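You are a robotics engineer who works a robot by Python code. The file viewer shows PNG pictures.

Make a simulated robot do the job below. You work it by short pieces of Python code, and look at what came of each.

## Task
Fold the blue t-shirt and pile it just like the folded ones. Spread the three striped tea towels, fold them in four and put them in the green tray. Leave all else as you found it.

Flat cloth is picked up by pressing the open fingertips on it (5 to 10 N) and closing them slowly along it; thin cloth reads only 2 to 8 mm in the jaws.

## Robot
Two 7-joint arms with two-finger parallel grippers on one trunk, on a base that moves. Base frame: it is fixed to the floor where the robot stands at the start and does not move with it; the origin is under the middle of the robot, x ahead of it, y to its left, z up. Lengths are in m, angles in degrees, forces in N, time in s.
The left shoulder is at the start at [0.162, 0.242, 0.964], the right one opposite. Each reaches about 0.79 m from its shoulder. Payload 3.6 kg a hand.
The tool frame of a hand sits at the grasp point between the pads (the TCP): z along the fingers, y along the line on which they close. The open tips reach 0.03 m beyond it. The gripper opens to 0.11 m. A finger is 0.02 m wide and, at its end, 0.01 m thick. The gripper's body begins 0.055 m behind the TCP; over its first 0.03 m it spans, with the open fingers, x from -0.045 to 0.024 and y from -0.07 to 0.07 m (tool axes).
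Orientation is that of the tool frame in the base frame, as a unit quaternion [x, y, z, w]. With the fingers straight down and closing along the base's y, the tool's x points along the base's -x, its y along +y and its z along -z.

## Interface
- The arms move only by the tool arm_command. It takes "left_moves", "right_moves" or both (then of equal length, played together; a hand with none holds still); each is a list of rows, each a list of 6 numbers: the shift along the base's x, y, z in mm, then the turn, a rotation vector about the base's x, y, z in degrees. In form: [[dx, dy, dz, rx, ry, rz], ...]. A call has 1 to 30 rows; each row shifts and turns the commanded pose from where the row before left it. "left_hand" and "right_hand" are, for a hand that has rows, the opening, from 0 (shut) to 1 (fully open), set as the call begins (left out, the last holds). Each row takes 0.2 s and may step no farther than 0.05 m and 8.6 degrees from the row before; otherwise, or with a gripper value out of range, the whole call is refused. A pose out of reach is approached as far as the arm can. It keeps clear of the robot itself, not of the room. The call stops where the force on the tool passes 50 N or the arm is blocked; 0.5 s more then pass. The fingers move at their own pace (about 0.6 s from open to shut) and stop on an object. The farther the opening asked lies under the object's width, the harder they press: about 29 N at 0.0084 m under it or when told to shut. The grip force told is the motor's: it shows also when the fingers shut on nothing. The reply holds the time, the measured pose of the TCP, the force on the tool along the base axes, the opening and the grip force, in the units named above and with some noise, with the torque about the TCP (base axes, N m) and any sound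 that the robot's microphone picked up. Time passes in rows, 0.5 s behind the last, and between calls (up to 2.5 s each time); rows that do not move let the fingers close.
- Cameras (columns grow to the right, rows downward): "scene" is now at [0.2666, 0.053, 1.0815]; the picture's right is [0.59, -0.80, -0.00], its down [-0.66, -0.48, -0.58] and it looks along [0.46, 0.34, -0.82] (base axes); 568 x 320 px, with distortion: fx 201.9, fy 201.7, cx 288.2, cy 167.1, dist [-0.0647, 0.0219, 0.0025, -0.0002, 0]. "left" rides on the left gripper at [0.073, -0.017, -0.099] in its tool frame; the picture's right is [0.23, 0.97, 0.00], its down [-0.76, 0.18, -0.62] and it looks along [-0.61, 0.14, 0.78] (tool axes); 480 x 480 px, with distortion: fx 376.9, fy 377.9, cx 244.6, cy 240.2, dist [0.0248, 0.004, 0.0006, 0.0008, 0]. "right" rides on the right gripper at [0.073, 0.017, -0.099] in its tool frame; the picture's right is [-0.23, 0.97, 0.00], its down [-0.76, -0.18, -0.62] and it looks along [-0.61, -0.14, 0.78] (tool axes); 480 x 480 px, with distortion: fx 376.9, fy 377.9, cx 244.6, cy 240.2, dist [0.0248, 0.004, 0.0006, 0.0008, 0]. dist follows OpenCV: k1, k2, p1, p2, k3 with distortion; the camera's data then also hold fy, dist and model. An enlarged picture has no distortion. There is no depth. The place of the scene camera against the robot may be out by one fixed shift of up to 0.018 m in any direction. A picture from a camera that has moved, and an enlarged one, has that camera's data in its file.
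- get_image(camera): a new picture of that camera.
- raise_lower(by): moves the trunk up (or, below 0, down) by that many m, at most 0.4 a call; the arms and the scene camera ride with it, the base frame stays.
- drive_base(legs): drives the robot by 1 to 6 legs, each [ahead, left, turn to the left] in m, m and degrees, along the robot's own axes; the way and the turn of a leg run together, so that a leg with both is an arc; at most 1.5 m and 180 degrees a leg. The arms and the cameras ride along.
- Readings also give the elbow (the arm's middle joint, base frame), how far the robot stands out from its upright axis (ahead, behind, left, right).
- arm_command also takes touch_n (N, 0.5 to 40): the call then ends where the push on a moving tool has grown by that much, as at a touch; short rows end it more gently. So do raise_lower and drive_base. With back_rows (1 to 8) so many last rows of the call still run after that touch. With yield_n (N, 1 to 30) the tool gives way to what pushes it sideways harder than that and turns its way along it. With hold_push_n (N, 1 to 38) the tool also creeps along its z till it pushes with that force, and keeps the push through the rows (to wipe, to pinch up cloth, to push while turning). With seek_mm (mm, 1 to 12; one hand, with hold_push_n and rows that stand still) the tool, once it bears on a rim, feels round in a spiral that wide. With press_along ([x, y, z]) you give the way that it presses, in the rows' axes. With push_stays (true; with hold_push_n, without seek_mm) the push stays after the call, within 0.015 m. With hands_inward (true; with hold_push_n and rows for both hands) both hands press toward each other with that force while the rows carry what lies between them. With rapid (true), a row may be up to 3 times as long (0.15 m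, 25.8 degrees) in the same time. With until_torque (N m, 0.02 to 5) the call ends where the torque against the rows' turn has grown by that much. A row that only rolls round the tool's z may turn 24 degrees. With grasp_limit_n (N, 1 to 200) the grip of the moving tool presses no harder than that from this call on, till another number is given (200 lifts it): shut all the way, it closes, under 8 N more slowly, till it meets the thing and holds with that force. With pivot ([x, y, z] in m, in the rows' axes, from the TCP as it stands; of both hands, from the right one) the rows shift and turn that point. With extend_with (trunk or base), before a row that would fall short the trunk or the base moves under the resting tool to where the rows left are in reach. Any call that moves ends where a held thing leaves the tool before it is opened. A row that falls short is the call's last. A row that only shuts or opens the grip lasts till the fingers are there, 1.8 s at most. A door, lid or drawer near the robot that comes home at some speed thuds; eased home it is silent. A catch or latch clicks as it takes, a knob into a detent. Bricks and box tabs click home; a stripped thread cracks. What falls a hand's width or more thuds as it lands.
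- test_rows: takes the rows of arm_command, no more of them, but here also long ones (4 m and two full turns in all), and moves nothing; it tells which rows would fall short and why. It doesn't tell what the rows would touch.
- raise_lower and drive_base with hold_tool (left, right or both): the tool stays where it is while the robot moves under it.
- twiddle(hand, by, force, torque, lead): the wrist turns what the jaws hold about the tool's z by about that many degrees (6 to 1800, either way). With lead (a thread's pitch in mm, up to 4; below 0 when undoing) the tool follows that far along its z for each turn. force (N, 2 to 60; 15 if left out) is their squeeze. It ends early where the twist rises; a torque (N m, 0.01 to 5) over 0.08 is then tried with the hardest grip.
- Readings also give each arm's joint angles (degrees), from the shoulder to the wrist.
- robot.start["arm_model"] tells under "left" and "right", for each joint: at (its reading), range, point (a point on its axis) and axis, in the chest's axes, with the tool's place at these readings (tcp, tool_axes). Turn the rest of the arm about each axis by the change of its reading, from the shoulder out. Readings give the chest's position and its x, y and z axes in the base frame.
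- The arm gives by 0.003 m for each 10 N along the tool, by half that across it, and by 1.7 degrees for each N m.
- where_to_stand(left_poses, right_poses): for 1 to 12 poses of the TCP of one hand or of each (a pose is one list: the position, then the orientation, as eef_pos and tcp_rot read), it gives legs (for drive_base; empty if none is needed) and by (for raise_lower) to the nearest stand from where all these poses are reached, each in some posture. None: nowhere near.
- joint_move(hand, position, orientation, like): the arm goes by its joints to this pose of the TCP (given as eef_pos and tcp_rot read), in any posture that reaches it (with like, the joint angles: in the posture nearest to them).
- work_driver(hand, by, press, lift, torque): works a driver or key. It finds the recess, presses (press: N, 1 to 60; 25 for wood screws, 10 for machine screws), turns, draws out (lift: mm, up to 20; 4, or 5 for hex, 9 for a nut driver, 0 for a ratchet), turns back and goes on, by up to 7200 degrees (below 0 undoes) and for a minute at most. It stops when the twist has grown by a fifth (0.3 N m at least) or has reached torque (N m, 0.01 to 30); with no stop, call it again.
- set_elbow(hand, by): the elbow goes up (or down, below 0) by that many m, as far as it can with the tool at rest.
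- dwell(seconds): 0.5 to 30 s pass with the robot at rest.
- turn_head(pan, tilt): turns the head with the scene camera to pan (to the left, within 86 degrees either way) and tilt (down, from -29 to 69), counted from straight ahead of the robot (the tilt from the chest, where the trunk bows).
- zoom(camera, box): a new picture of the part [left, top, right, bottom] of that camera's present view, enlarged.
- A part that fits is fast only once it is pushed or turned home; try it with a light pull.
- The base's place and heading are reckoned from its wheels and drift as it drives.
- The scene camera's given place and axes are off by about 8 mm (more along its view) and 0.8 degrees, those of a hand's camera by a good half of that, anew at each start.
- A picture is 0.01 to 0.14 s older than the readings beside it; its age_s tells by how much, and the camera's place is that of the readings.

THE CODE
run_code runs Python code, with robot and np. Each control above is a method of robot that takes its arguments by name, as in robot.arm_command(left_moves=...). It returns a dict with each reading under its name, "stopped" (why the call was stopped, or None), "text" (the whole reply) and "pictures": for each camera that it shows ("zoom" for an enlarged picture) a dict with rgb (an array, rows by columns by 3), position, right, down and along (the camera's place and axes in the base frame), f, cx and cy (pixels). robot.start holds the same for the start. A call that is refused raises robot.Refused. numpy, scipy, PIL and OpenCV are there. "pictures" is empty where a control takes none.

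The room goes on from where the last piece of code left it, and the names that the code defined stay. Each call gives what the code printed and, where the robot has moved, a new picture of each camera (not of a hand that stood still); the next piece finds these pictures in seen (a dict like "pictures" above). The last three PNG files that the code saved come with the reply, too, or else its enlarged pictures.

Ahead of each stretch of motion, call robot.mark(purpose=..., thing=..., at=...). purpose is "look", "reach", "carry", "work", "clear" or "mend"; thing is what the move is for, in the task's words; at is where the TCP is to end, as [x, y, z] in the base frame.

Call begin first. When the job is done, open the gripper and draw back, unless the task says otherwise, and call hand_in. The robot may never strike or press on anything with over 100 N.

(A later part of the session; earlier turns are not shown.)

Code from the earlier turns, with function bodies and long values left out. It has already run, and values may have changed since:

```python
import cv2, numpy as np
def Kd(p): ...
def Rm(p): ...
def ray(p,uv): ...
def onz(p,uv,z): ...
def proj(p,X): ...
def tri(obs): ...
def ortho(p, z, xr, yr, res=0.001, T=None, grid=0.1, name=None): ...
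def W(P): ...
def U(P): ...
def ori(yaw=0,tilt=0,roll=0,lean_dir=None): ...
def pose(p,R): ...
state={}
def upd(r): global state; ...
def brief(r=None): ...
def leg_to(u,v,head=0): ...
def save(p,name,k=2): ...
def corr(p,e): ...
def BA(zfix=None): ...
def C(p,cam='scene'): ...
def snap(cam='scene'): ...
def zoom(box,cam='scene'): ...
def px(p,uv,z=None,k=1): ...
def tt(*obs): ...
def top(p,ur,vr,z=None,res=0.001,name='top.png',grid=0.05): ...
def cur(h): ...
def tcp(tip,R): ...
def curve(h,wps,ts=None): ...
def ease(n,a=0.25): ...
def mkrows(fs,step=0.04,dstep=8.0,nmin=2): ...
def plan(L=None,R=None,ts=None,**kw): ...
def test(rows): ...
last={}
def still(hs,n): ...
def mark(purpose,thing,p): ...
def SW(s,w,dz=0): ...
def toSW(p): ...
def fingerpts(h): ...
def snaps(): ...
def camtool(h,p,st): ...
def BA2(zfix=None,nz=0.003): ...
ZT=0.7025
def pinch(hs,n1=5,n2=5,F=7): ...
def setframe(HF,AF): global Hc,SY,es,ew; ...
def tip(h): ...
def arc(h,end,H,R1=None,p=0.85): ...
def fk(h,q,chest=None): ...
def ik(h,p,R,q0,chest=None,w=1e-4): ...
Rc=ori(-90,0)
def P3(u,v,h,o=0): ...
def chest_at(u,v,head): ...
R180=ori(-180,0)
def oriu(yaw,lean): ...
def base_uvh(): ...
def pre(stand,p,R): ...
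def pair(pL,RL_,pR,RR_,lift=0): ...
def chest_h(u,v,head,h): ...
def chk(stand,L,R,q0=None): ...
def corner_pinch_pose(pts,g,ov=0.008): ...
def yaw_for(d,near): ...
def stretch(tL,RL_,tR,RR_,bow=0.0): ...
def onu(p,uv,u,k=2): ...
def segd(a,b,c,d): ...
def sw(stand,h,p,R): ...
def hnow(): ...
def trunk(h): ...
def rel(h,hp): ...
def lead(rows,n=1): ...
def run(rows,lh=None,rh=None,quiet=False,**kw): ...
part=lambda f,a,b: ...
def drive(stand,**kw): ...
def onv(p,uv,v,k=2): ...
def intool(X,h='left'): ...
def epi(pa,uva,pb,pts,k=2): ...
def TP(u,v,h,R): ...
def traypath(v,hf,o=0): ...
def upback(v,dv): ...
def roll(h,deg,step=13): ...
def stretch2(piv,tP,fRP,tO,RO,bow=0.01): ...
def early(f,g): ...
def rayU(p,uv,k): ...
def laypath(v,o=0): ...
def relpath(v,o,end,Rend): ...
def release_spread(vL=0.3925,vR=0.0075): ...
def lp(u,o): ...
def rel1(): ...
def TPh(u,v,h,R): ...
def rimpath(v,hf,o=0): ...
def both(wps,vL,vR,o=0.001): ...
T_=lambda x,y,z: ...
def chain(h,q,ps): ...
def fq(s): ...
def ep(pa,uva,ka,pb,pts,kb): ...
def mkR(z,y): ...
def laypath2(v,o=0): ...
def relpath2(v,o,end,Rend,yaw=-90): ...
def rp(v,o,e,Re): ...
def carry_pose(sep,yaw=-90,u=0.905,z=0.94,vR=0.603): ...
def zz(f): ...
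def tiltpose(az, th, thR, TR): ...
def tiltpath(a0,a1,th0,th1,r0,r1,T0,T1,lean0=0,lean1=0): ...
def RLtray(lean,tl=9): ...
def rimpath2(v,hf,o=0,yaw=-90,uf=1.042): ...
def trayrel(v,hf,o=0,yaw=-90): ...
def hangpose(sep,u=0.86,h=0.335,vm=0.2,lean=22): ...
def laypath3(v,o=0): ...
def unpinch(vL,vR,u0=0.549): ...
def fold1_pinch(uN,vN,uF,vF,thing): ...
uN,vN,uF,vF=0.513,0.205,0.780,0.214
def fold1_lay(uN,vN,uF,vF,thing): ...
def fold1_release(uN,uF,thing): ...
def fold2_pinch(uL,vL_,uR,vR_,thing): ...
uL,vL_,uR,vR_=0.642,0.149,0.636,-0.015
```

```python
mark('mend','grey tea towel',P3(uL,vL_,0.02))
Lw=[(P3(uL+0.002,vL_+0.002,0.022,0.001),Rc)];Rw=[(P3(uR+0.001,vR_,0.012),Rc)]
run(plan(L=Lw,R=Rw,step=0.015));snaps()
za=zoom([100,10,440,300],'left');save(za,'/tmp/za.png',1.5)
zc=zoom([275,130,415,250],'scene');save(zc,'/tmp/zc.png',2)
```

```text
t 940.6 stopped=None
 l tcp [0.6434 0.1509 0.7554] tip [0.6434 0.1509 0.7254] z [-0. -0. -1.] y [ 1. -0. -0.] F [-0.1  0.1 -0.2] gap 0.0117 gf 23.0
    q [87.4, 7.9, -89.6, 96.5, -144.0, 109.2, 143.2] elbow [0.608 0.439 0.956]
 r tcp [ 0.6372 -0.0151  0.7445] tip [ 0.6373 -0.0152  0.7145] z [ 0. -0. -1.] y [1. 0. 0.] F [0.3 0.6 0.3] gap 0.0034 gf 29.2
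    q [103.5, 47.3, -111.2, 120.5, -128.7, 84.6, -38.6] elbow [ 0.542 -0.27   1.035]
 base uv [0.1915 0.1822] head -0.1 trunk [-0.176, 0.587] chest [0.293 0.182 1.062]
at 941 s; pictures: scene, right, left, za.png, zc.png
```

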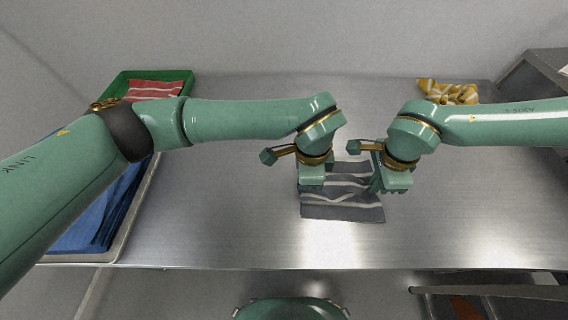

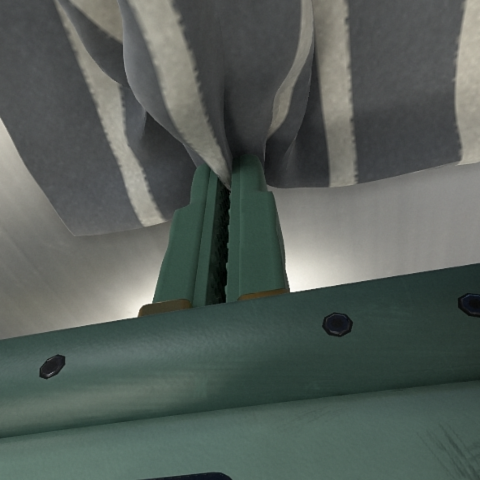

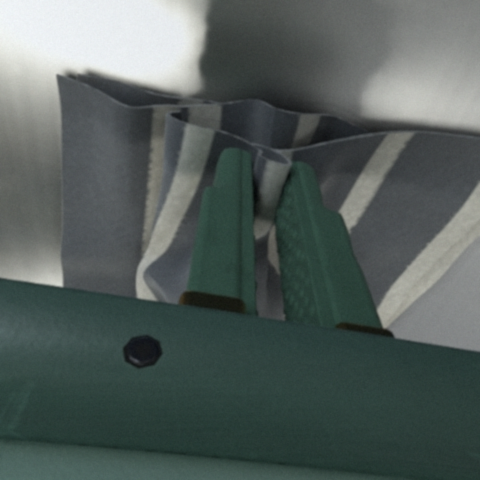

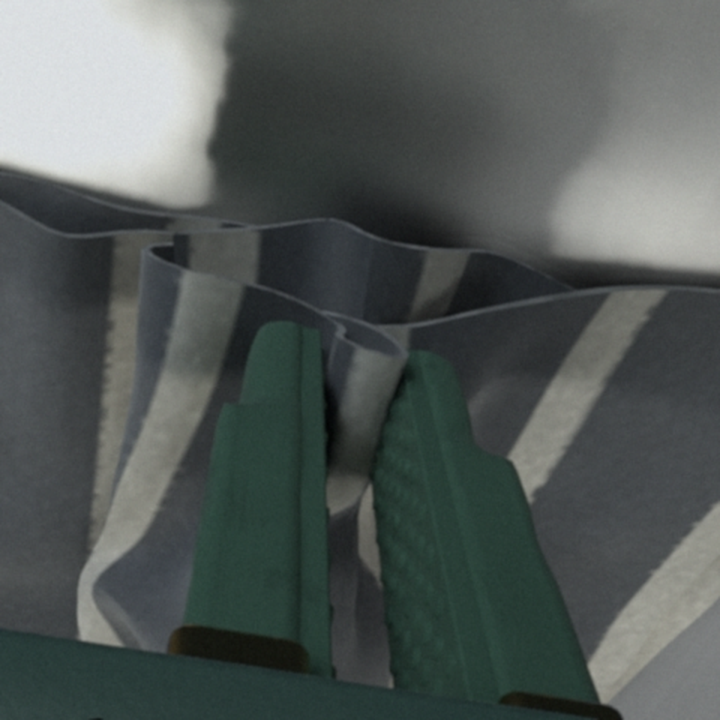

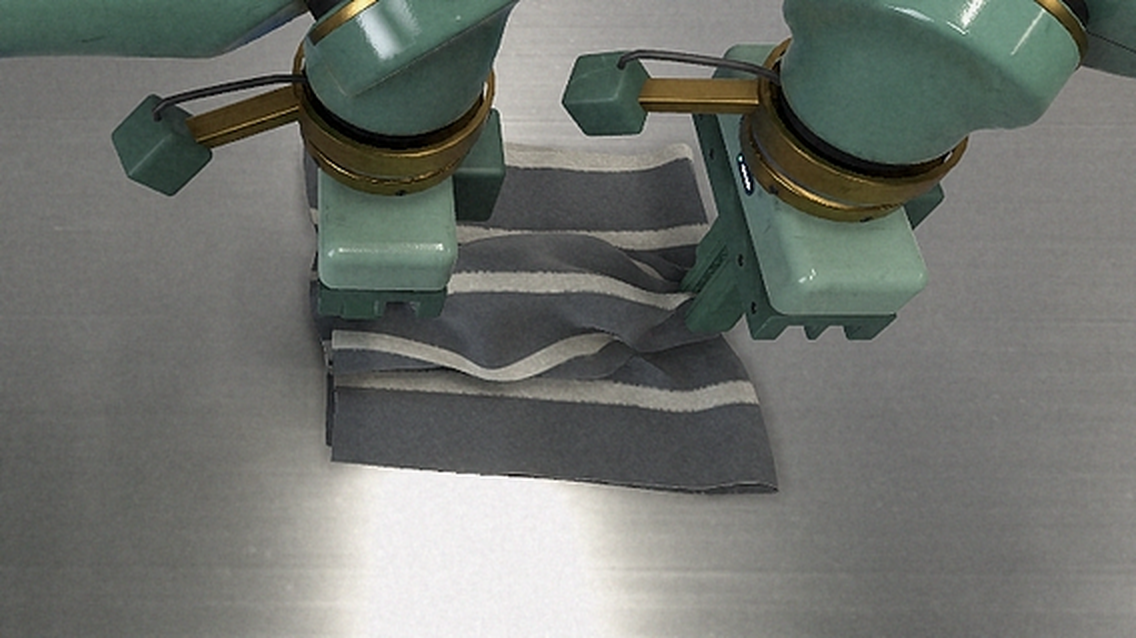

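```python
top(zc,(0.5,0.8),(-0.06,0.22),z=ZT+0.005,res=0.0004,name='/tmp/top.png')
Lw=[(P3(0.643,0.152,0.065),ori(-92)),(P3(0.60,0.135,0.085),ori(-135)),(P3(0.562,0.08,0.045),R180)]
Rw=[(P3(0.638,-0.017,0.06),ori(-92)),(P3(0.715,-0.01,0.085),ori(-135)),(P3(0.745,0.078,0.05),R180)]
rows=lead(plan(L=Lw,R=Rw,ts=[0.2,0.6,1],step=0.04,dstep=8.4),2)
t=test(rows)
```

```text
19 rows: every row is in reach
at 941 s; pictures: scene, top.png
```

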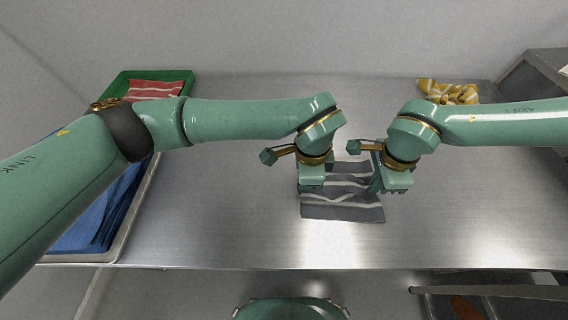

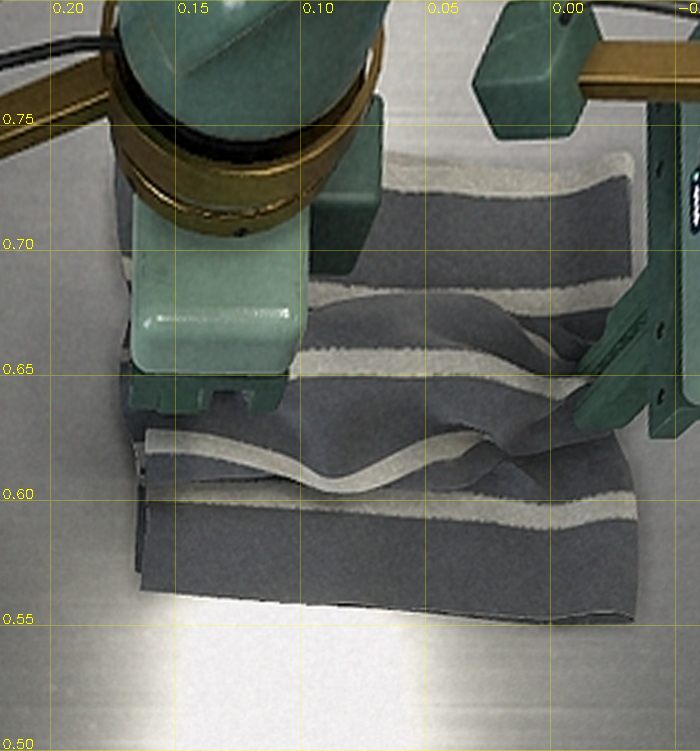

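```python
RLs=oriu(-180,10);RRs=oriu(-180,-10)
mark('mend','grey tea towel',TP(0.585,0.066,0.01,RLs)[0])
Lw=[(P3(0.643,0.152,0.068),ori(-92)),TP(0.595,0.14,0.085,oriu(-135,6)),TP(0.583,0.068,0.035,RLs)]
Rw=[(P3(0.638,-0.017,0.062),ori(-92)),TP(0.705,-0.015,0.085,oriu(-135,-6)),TP(0.716,0.066,0.04,RRs)]
rows=lead(plan(L=Lw,R=Rw,ts=[0.2,0.6,1],step=0.04,dstep=8.4),2)
t=test(rows)
if 'short' not in t:
    n=7
    run({k:v[:n] for k,v in rows.items()},lh=0.3,rh=0.3,quiet=True)
    run({k:v[n:] for k,v in rows.items()},lh=1,rh=1);snaps()
    top(last['left'],(0.5,0.8),(-0.06,0.22),z=ZT+0.005,res=0.0005,name='/tmp/tl.png')
    top(last['right'],(0.5,0.8),(-0.06,0.22),z=ZT+0.005,res=0.0005,name='/tmp/tr.png')
```

```text
19 rows: every row is in reach
t 945.8 stopped=None
 l tcp [0.5782 0.0675 0.767 ] tip [0.5835 0.0675 0.7375] z [ 0.18 -0.   -0.98] y [ 0. -1.  0.] F [ 0.4 -0.1 -0.4] gap 0.1100 gf 0.1
    q [101.2, -10.4, -105.0, 98.0, -136.1, 96.5, 82.7] elbow [0.611 0.34  1.024]
 r tcp [0.7213 0.0661 0.772 ] tip [0.7162 0.066  0.7424] z [-0.17 -0.   -0.99] y [-0. -1.  0.] F [ 0.4  0.5 -0.1] gap 0.1100 gf 0.2
    q [99.0, 26.8, -97.4, 89.0, -118.8, 100.8, 31.0] elbow [ 0.6   -0.174  1.017]
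 base uv [0.1915 0.1822] head -0.1 trunk [-0.176, 0.587] chest [0.293 0.183 1.063]
at 946 s; pictures: scene, right, left, tl.png, tr.png
```

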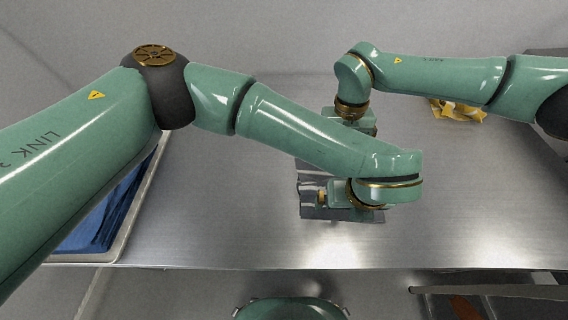

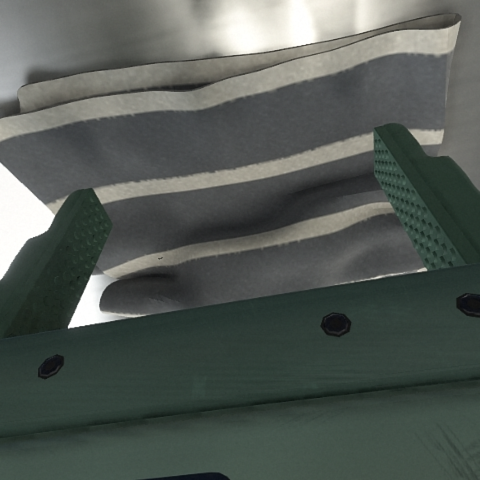

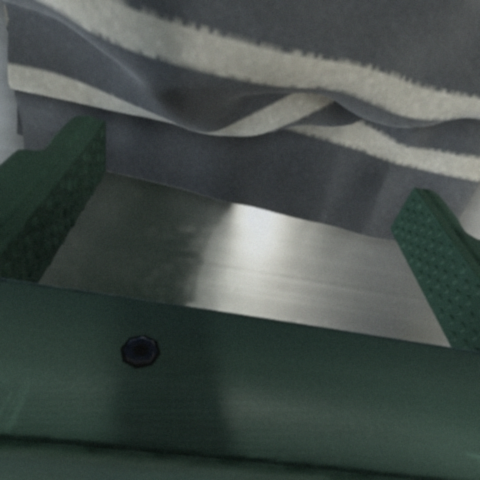

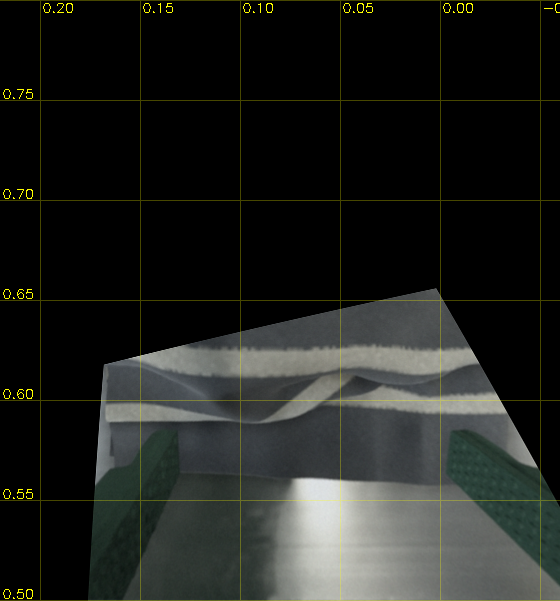

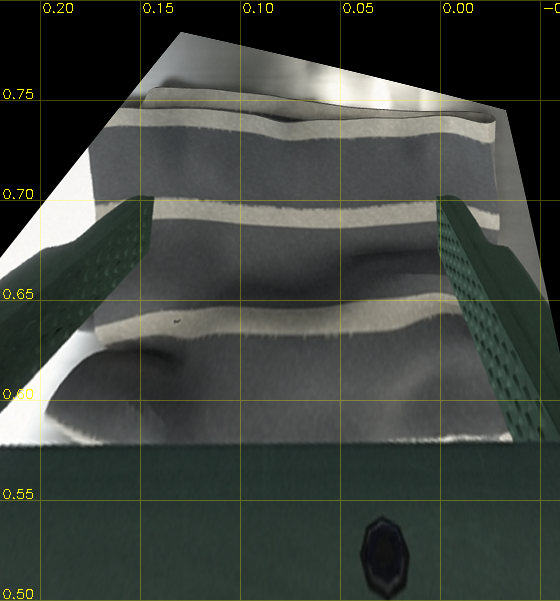

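```python
za=zoom([0,50,140,170],'right');save(za,'/tmp/za.png',1.2)
Lw=[TP(0.586,0.068,0.006,RLs)];Rw=[TP(0.718,0.068,0.005,RRs)]
run(plan(L=Lw,R=Rw,step=0.02),quiet=True)
run(still(['left','right'],3),hold_push_n=3,quiet=True);print(state['left_ft_force'],state['right_ft_force'],tip('left'),tip('right'))
d=np.array([0.053,0,0])
rows=plan(L=[(cur('left')[0]-d,RLs)],R=[(cur('right')[0]+d,RRs)],step=0.014)
t=test(rows)
if 'short' not in t:
    run(rows,hold_push_n=3);snaps()
    top(last['left'],(0.48,0.82),(-0.06,0.22),z=ZT+0.005,res=0.0005,name='/tmp/tl.png')
    top(last['right'],(0.48,0.82),(-0.06,0.22),z=ZT+0.005,res=0.0005,name='/tmp/tr.png')
```

```text
[0.4, 0.5, 0.7] [0.1, 0.7, 0.3] [0.5862 0.068  0.7058] [0.7181 0.069  0.7046]
5 rows: every row is in reach
t 949.9 stopped=None
 l tcp [0.5286 0.0682 0.7345] tip [0.5339 0.0681 0.705 ] z [ 0.18 -0.   -0.98] y [-0. -1. -0.] F [ 2.5 -0.4  9.7] gap 0.1100 gf 0.0
    q [96.8, -13.4, -109.1, 101.9, -141.3, 96.7, 90.8] elbow [0.603 0.326 0.999]
 r tcp [0.7754 0.0692 0.7331] tip [0.7702 0.0692 0.7036] z [-0.17 -0.   -0.98] y [-0. -1.  0.] F [-1.3  0.5  7.9] gap 0.1100 gf 0.0
    q [95.6, 18.1, -98.7, 67.7, -117.0, 97.8, 19.6] elbow [ 0.611 -0.128  0.997]
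 base uv [0.1915 0.1822] head -0.1 trunk [-0.176, 0.587] chest [0.292 0.183 1.063]
at 950 s; pictures: scene, right, left, za.png, tl.png, tr.png
```

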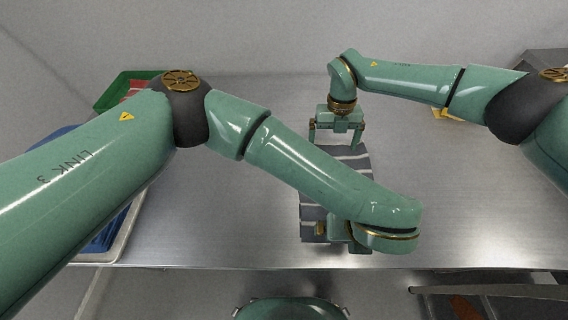

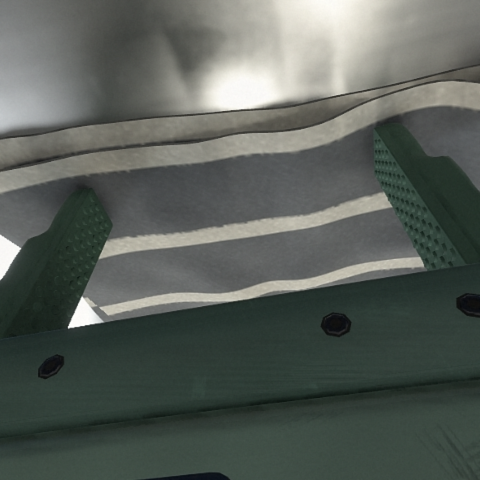

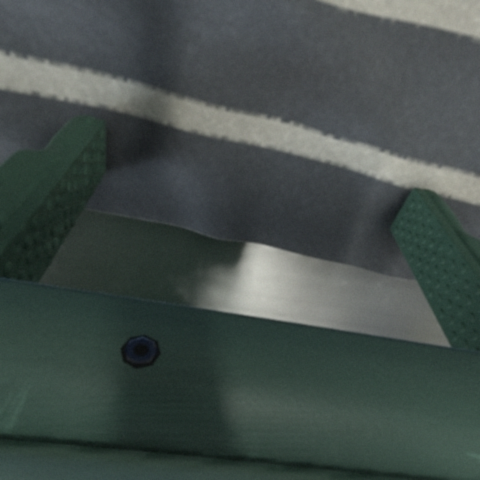

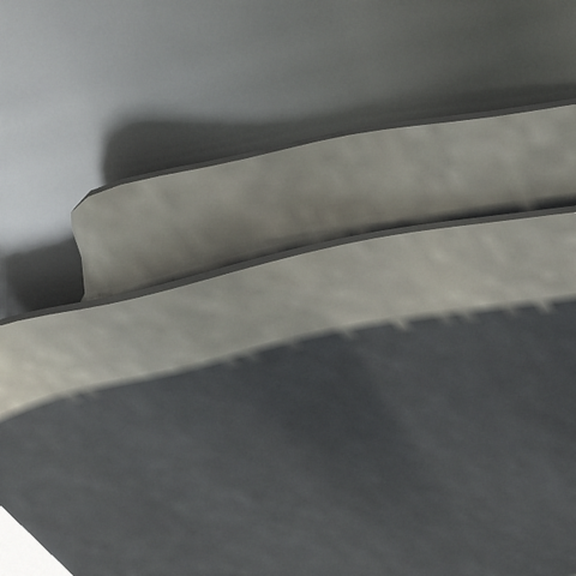

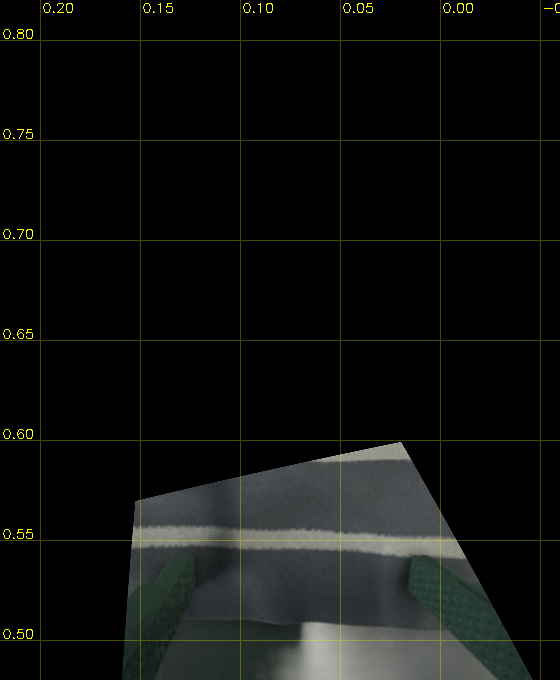

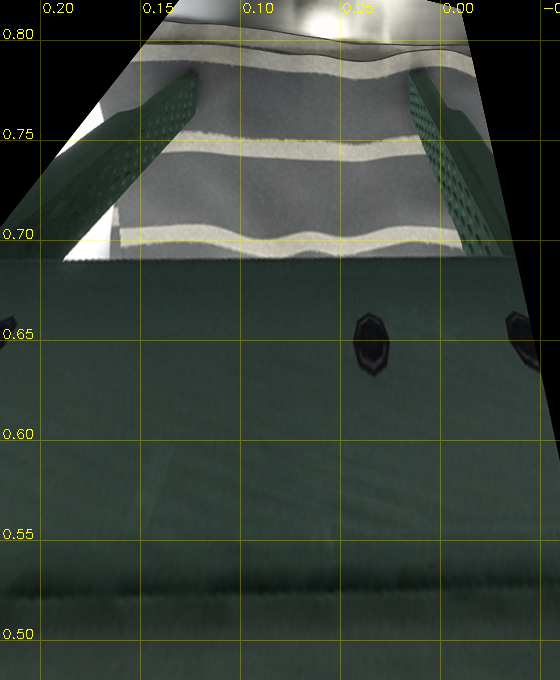

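```python
Lw=[TP(0.537,0.075,0.04,oriu(-177,9)),TP(0.58,0.18,0.085,oriu(-135,4)),(P3(0.635,0.25,0.085),Rc)]
Rw=[TP(0.768,0.063,0.04,oriu(-177,-9)),TP(0.715,-0.01,0.085,oriu(-135,-4)),(P3(0.645,-0.045,0.085),Rc)]
rows=plan(L=Lw,R=Rw,ts=[0.17,0.58,1],step=0.04,dstep=8.4)
t=test(rows)
if 'short' not in t:
    mark('reach','grey tea towel',Lw[-1][0])
    run(rows,lh=0.62,rh=0.62);snaps()
    z2=zoom([255,125,415,260],'scene')
    top(z2,(0.46,0.82),(-0.08,0.25),res=0.0004,name='/tmp/top.png')
```

```text
16 rows: every row is in reach
t 953.6 stopped=None
 l tcp [0.6361 0.2504 0.8137] tip [0.6361 0.2505 0.7837] z [ 0.  0. -1.] y [1. 0. 0.] F [ 0.1 -0.  -0.4] gap 0.0699 gf 0.0
    q [93.5, 26.3, -86.3, 115.1, -138.8, 113.9, 140.7] elbow [0.596 0.537 0.995]
 r tcp [ 0.6456 -0.045   0.8146] tip [ 0.6456 -0.0451  0.7846] z [-0.   -0.01 -1.  ] y [ 1.  0. -0.] F [ 0.4  0.6 -0.1] gap 0.0681 gf 0.1
    q [113.6, 53.8, -109.4, 123.1, -121.1, 91.5, -48.2] elbow [ 0.518 -0.294  1.074]
 base uv [0.1915 0.1822] head -0.1 trunk [-0.176, 0.587] chest [0.293 0.183 1.063]
at 954 s; pictures: scene, right, left, top.png
```

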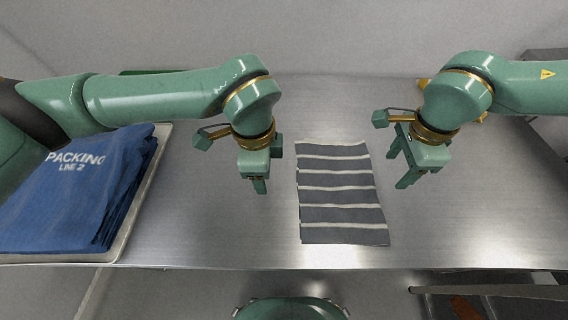

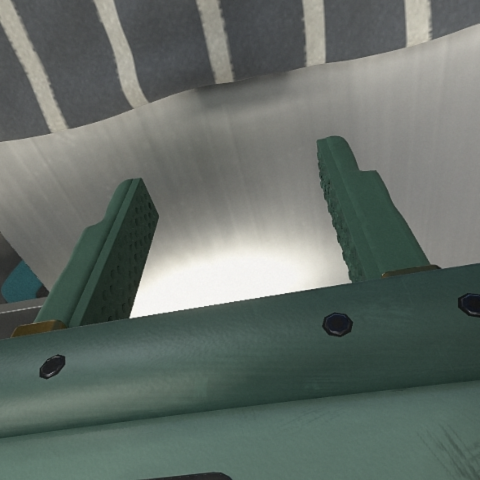

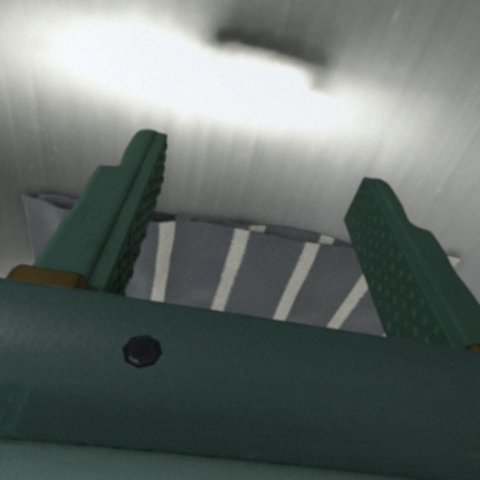

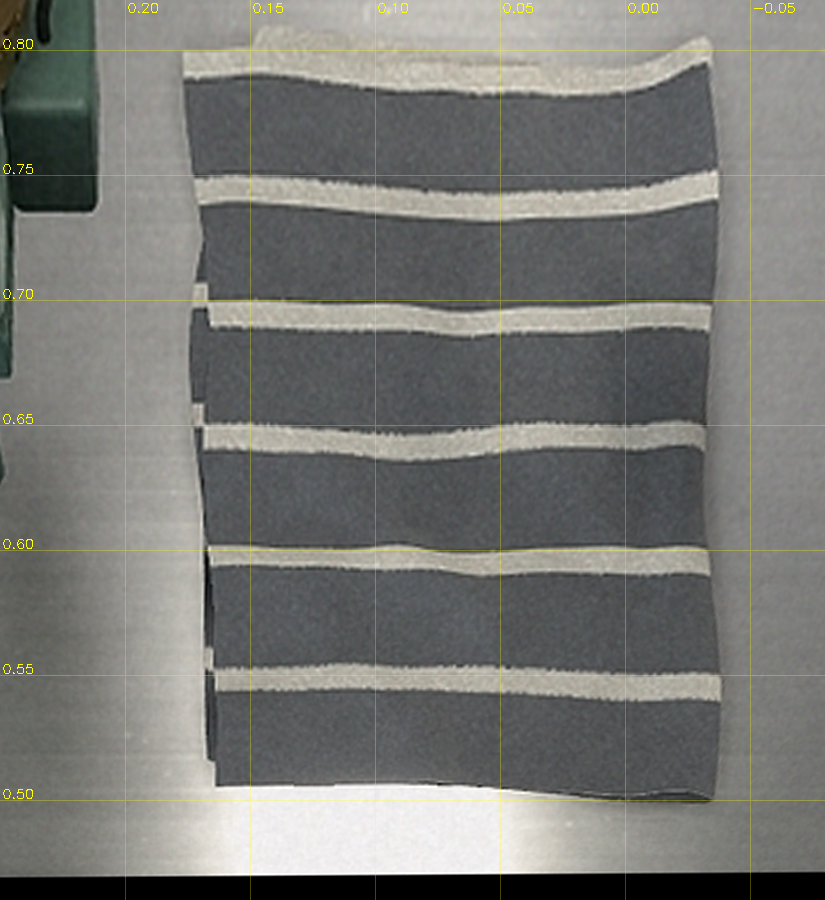

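```python
def fold2_grip(uL,vL_,uR,vR_,thing,op=0.62):
    Lw=[(P3(uL,vL_+0.03,0.045),Rc),(P3(uL,vL_,0.005,0.001),Rc)]
    Rw=[(P3(uR+0.002,vR_-0.006,0.045),Rc),(P3(uR,vR_,0.004),Rc)]
    rows=plan(L=Lw,R=Rw,ts=[0.6,1.0],step=0.03,nmin=6)
    t=test(rows)
    if 'short' in t: return False
    mark('reach',thing,Lw[-1][0])
    run(rows,lh=op,rh=op,quiet=True)
    pinch(['left','right'],4,5,5);snaps()
    return all(0.003<state[h+'_finger_gap']<0.0048 for h in('left','right'))
def fold2_lift(uL,vL_,uR,vR_,thing):
    Lw=[(P3(uL+0.002,vL_-0.001,0.075,0.001),Rc)];Rw=[(P3(uR+0.002,vR_,0.075),Rc)]
    mark('work',thing,Lw[-1][0])
    run(plan(L=Lw,R=Rw,step=0.025));snaps()
    za=zoom([130,10,400,280],'left');save(za,'/tmp/za.png',1.5)
    zc=zoom([275,130,415,240],'scene');save(zc,'/tmp/zc.png',2)
uL,vL_,uR,vR_=0.644,0.146,0.637,-0.023
if fold2_grip(uL,vL_,uR,vR_,'grey tea towel'): fold2_lift(uL,vL_,uR,vR_,'grey tea towel')
```

```text
6 rows: every row is in reach
push [([-0.1, 0.7, 5.7], 0.733), ([-0.6, -0.3, 5.6], 0.732)]
t 959.2 stopped=None
 l tcp [0.6429 0.1456 0.7332] tip [0.643  0.1455 0.7032] z [ 0. -0. -1.] y [ 1. -0.  0.] F [ 0.8 -0.8  5.1] gap 0.0114 gf 23.0
    q [85.0, 6.7, -91.0, 93.8, -145.3, 106.5, 143.7] elbow [0.602 0.432 0.944]
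 r tcp [ 0.6366 -0.0228  0.7319] tip [ 0.6369 -0.0225  0.7019] z [ 0.01  0.01 -1.  ] y [1.   0.   0.01] F [0.9 1.6 5.6] gap 0.0034 gf 26.6
    q [101.4, 48.8, -111.5, 119.7, -129.9, 82.2, -39.2] elbow [ 0.536 -0.275  1.028]
 base uv [0.1915 0.1822] head -0.1 trunk [-0.176, 0.587] chest [0.292 0.183 1.063]
at 959 s; pictures: scene, right, left
```

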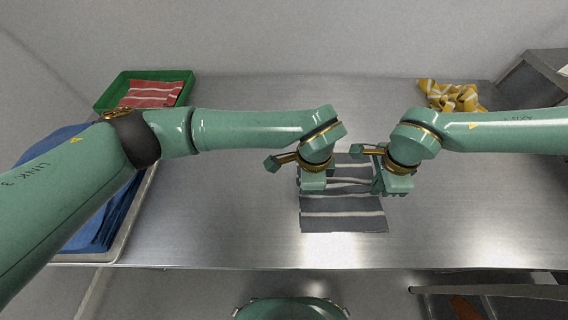

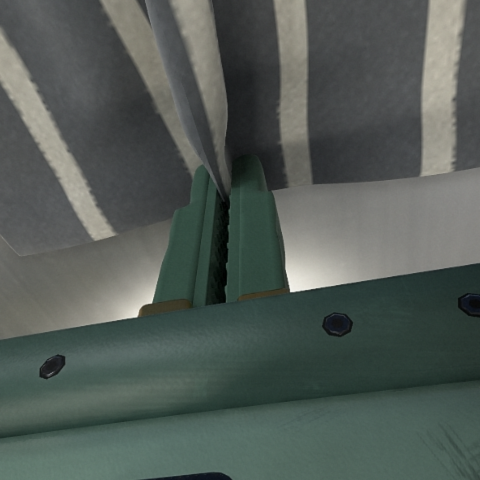

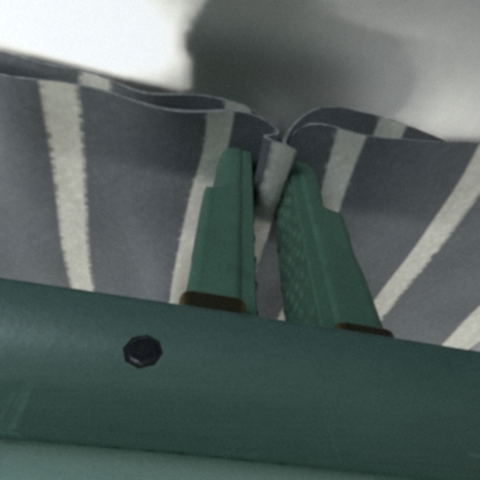

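```python
za=zoom([200,80,360,260],'left');save(za,'/tmp/za.png',2)
print(state['text'][:900])
```

```text
t: 959.2
left_eef_pos: [0.5801, 0.3131, 0.7332]
left_tcp_rot: [0.605, 0.796, 0.001, 0.002]
left_ft_force: [1.0, -0.6, 5.1]
left_mean force: [0.42, -0.3, 5.03]
left_ft_torque: [-0.03, 0.01, -0.02]
left_finger_gap: 0.0114
left_finger_force: 23.0
left_joint angles: [85.0, 6.7, -91.0, 93.8, -145.3, 106.5, 143.7]
left_elbow: [0.4639, 0.5782, 0.944]
right_eef_pos: [0.6193, 0.1492, 0.7319]
right_tcp_rot: [0.604, 0.797, 0.007, -0.001]
right_ft_force: [0.4, 1.8, 5.6]
right_mean force: [0.42, 1.52, 5.05]
right_ft_torque: [-0.02, 0.0, 0.0]
right_finger_gap: 0.0034
right_finger_force: 26.6
right_joint angles: [101.4, 48.8, -111.5, 119.7, -129.9, 82.2, -39.2]
right_elbow: [0.59, -0.1211, 1.0281]
left joints allow a turn about the tool's z of: [330.0, -40.0]
right joints allow a turn about the tool's z of: [240.0, -150.0]
trunk travel left (down, up): [-0.176, 0.587]
robot x, y, heading: [0.1354, 0.22
at 959 s; pictures: za.png
```

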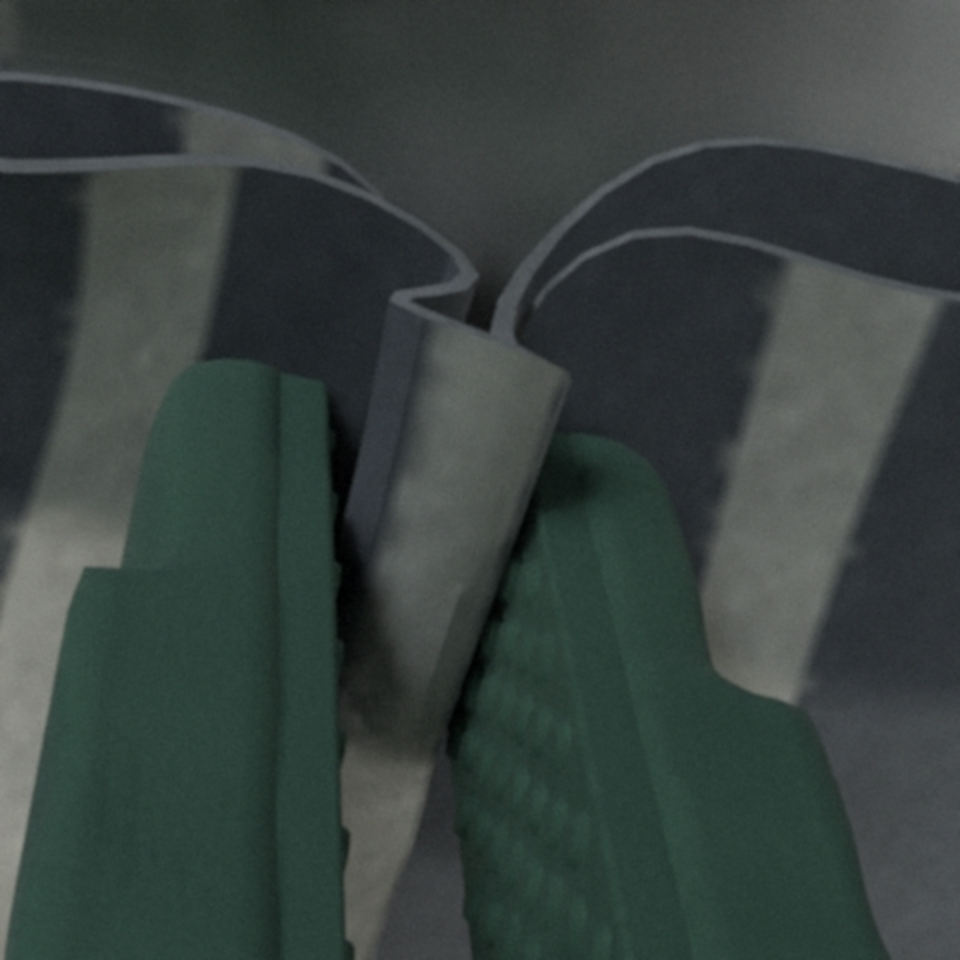

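```python
mark('mend','grey tea towel',P3(0.651,0.146,0))
rows=plan(L=[(P3(0.6465,0.146,0.009),Rc),(P3(0.6505,0.146,0.009),Rc),(P3(0.651,0.146,0.002),Rc)],ts=[0.35,0.65,1],nmin=5)
run(rows,lh=0.25,quiet=True)
run(still(['left'],2),hold_push_n=5);snaps()
za=zoom([160,60,400,300],'left');save(za,'/tmp/za.png',2)
```

```text
t 961.2 stopped=None
 l tcp [0.6509 0.1465 0.7332] tip [0.6507 0.1464 0.7032] z [-0. -0. -1.] y [ 1. -0. -0.] F [-0.6  0.9  5.9] gap 0.0276 gf 0.1
    q [85.2, 6.6, -90.6, 91.8, -144.4, 106.2, 142.0] elbow [0.603 0.432 0.945]
 r tcp [ 0.6365 -0.0229  0.7319] tip [ 0.6367 -0.0226  0.7019] z [ 0.01  0.01 -1.  ] y [1.   0.   0.01] F [1.1 1.2 4.7] gap 0.0034 gf 26.4
    q [101.4, 48.8, -111.5, 119.7, -129.9, 82.2, -39.2] elbow [ 0.536 -0.275  1.028]
 base uv [0.1915 0.1822] head -0.1 trunk [-0.176, 0.587] chest [0.292 0.183 1.063]
at 961 s; pictures: scene, left, za.png
```

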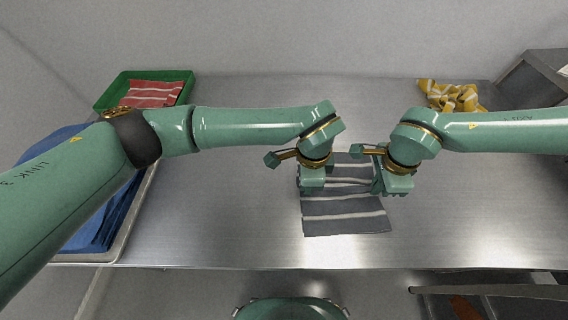

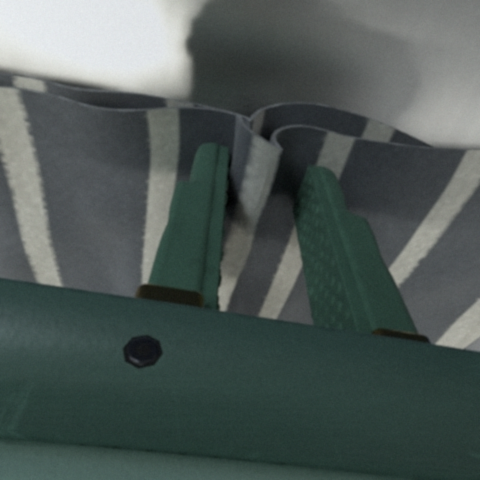

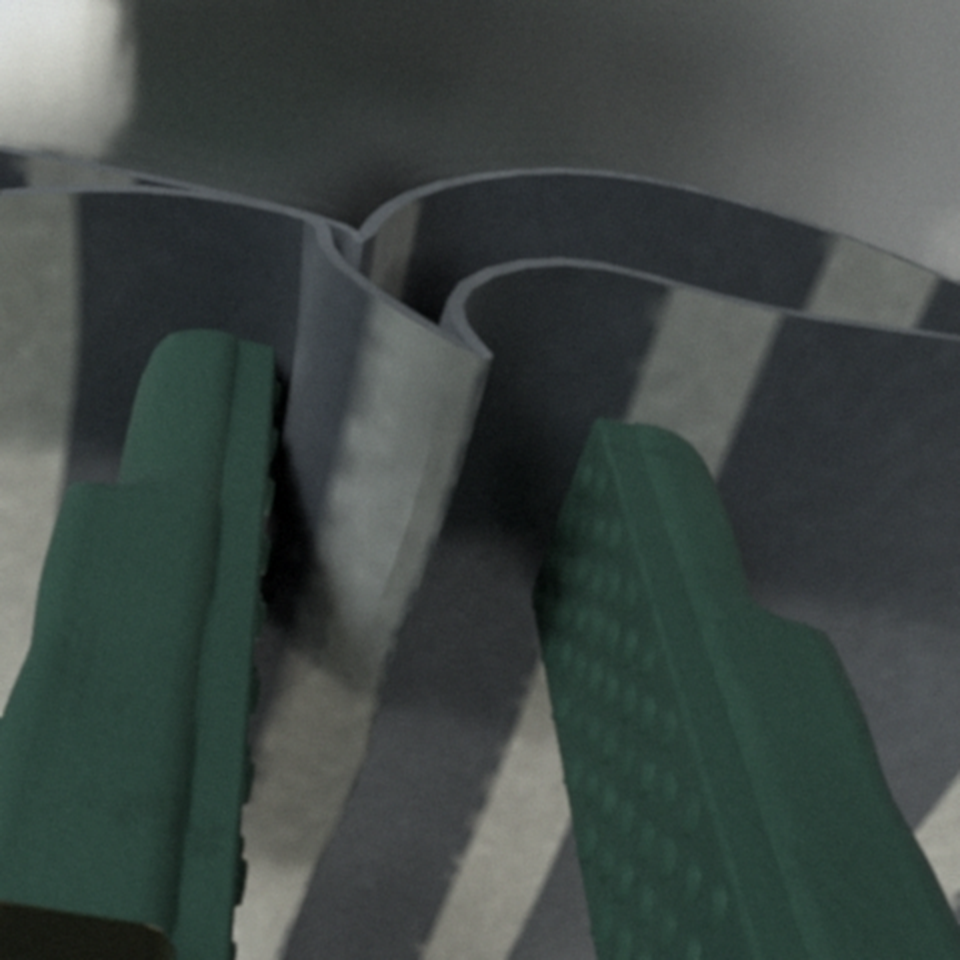

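```python
run(still(['left'],4),lh=0,hold_push_n=5,grasp_limit_n=25);snaps()
uL=0.650
if 0.003<state['left_finger_gap']<0.0048: fold2_lift(0.646,vL_,0.644,vR_,'grey tea towel')
```

```text
t 962.7 stopped=None
 l tcp [0.6508 0.146  0.7333] tip [0.6507 0.146  0.7033] z [-0.01  0.   -1.  ] y [ 1.   -0.   -0.01] F [-0.6  0.1  3.3] gap 0.0036 gf 25.2
    q [85.3, 6.4, -90.7, 91.7, -144.3, 106.3, 142.0] elbow [0.603 0.431 0.945]
 r tcp [ 0.6366 -0.0229  0.7319] tip [ 0.6368 -0.0227  0.7019] z [ 0.01  0.01 -1.  ] y [1.   0.   0.01] F [0.9 1.4 6. ] gap 0.0034 gf 26.7
    q [101.4, 48.8, -111.5, 119.7, -129.9, 82.2, -39.2] elbow [ 0.536 -0.275  1.028]
 base uv [0.1915 0.1822] head -0.1 trunk [-0.176, 0.587] chest [0.292 0.183 1.063]
t 963.9 stopped=None
 l tcp [0.6479 0.1458 0.8065] tip [0.6479 0.1457 0.7765] z [-0.   -0.01 -1.  ] y [ 1. -0. -0.] F [ 0.   0.  -0.5] gap 0.0036 gf 25.1
    q [93.1, 7.1, -86.9, 97.3, -140.0, 113.5, 142.0] elbow [0.617 0.434 0.988]
 r tcp [ 0.6457 -0.0235  0.8055] tip [ 0.6455 -0.0236  0.7755] z [-0.01 -0.   -1.  ] y [ 1.   -0.01 -0.01] F [ 0.2  0.7 -0.3] gap 0.0034 gf 27.0
    q [110.9, 49.8, -107.8, 122.0, -122.0, 91.6, -44.6] elbow [ 0.535 -0.279  1.067]
 base uv [0.1915 0.1822] head -0.1 trunk [-0.176, 0.587] chest [0.293 0.183 1.063]
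at 964 s; pictures: scene, right, left, za.png, zc.png
```

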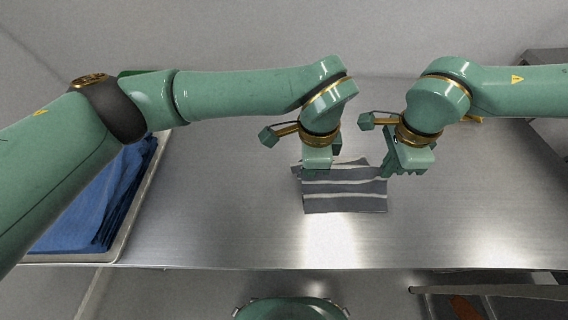

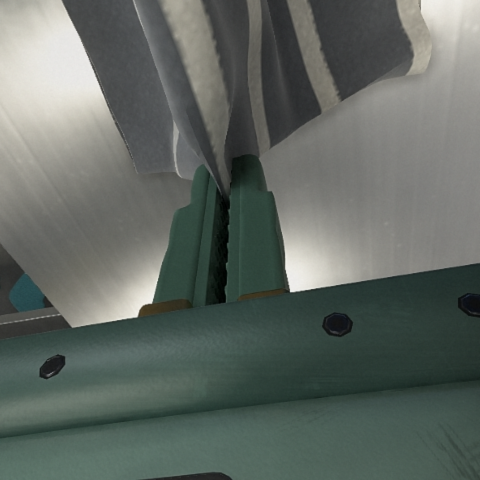

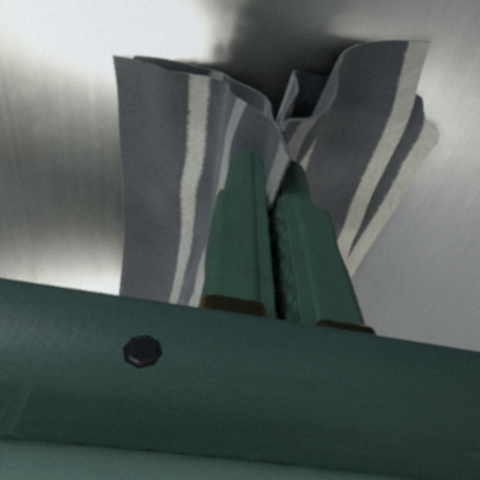

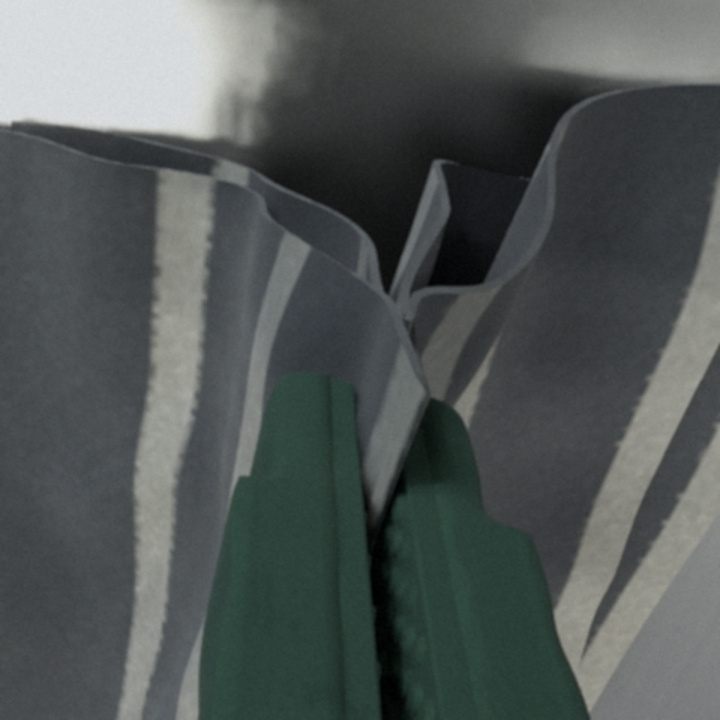

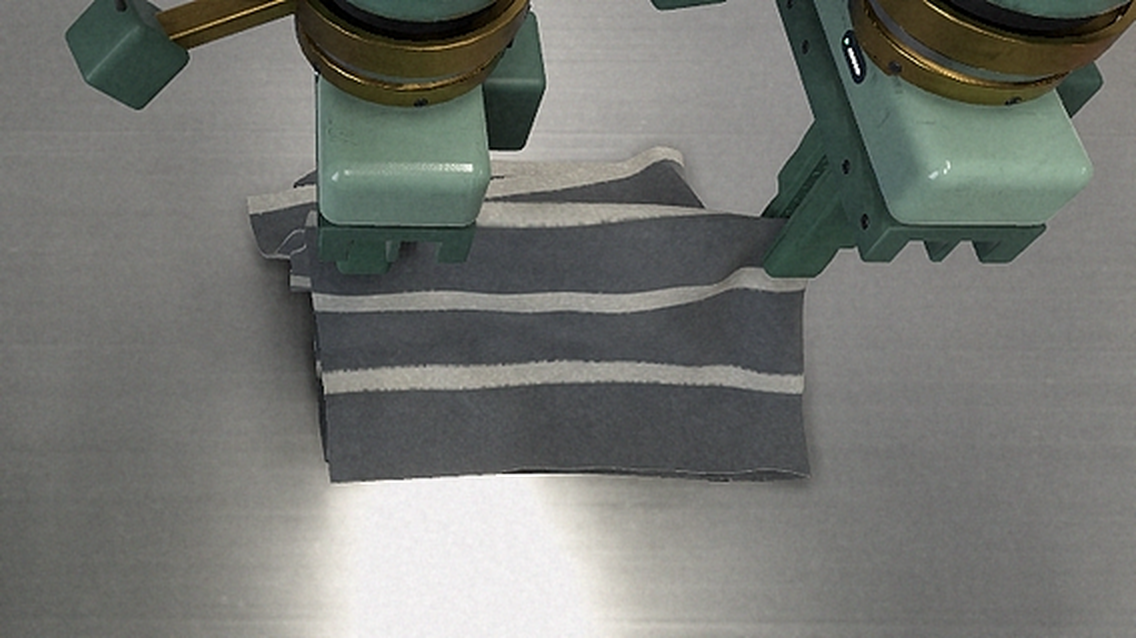

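```python
def to_carry(sep,thing):
    (pl,Rl),(pr,Rr)=carry_pose(sep,vR=0.698-0.103+0.008)
    a=cur('left')[0];b=cur('right')[0]
    Lw=[(P3(a[0]+0.03,a[1]+0.027,0.175,0.001),oriu(-93,4)),(pl,Rl)];Rw=[(P3(b[0]+0.022,a[1]+0.027-sep,0.175),oriu(-93,4)),(pr,Rr)]
    rows=plan(L=Lw,R=Rw,ts=[0.42,1],step=0.035)
    t=test(rows)
    if 'short' not in t:
        mark('carry',thing,pl)
        run(rows);snaps()
        za=zoom([130,0,400,270],'left');save(za,'/tmp/za.png',1.5)
        zc=zoom([205,35,350,135],'scene');save(zc,'/tmp/zc.png',2)
sep=0.169
to_carry(sep,'grey tea towel')
```

```text
14 rows: every row is in reach
t 967.3 stopped=None
 l tcp [0.8154 0.307  0.9687] tip [0.8215 0.306  0.9394] z [ 0.2  -0.03 -0.98] y [ 0.96 -0.18  0.21] F [ 0.1 -0.1 -0.3] gap 0.0036 gf 25.1
    q [114.4, 26.4, -84.3, 83.3, -129.3, 112.2, 99.4] elbow [0.6   0.538 1.102]
 r tcp [0.7831 0.141  0.9691] tip [0.7892 0.1398 0.9397] z [ 0.2  -0.04 -0.98] y [ 0.96 -0.18  0.21] F [ 0.1  0.7 -0.2] gap 0.0034 gf 27.0
    q [125.0, 14.0, -98.5, 82.8, -116.1, 104.2, -44.4] elbow [ 0.606 -0.106  1.153]
 base uv [0.1915 0.1822] head -0.1 trunk [-0.176, 0.587] chest [0.293 0.183 1.063]
at 968 s; pictures: scene, right, left, za.png, zc.png
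```

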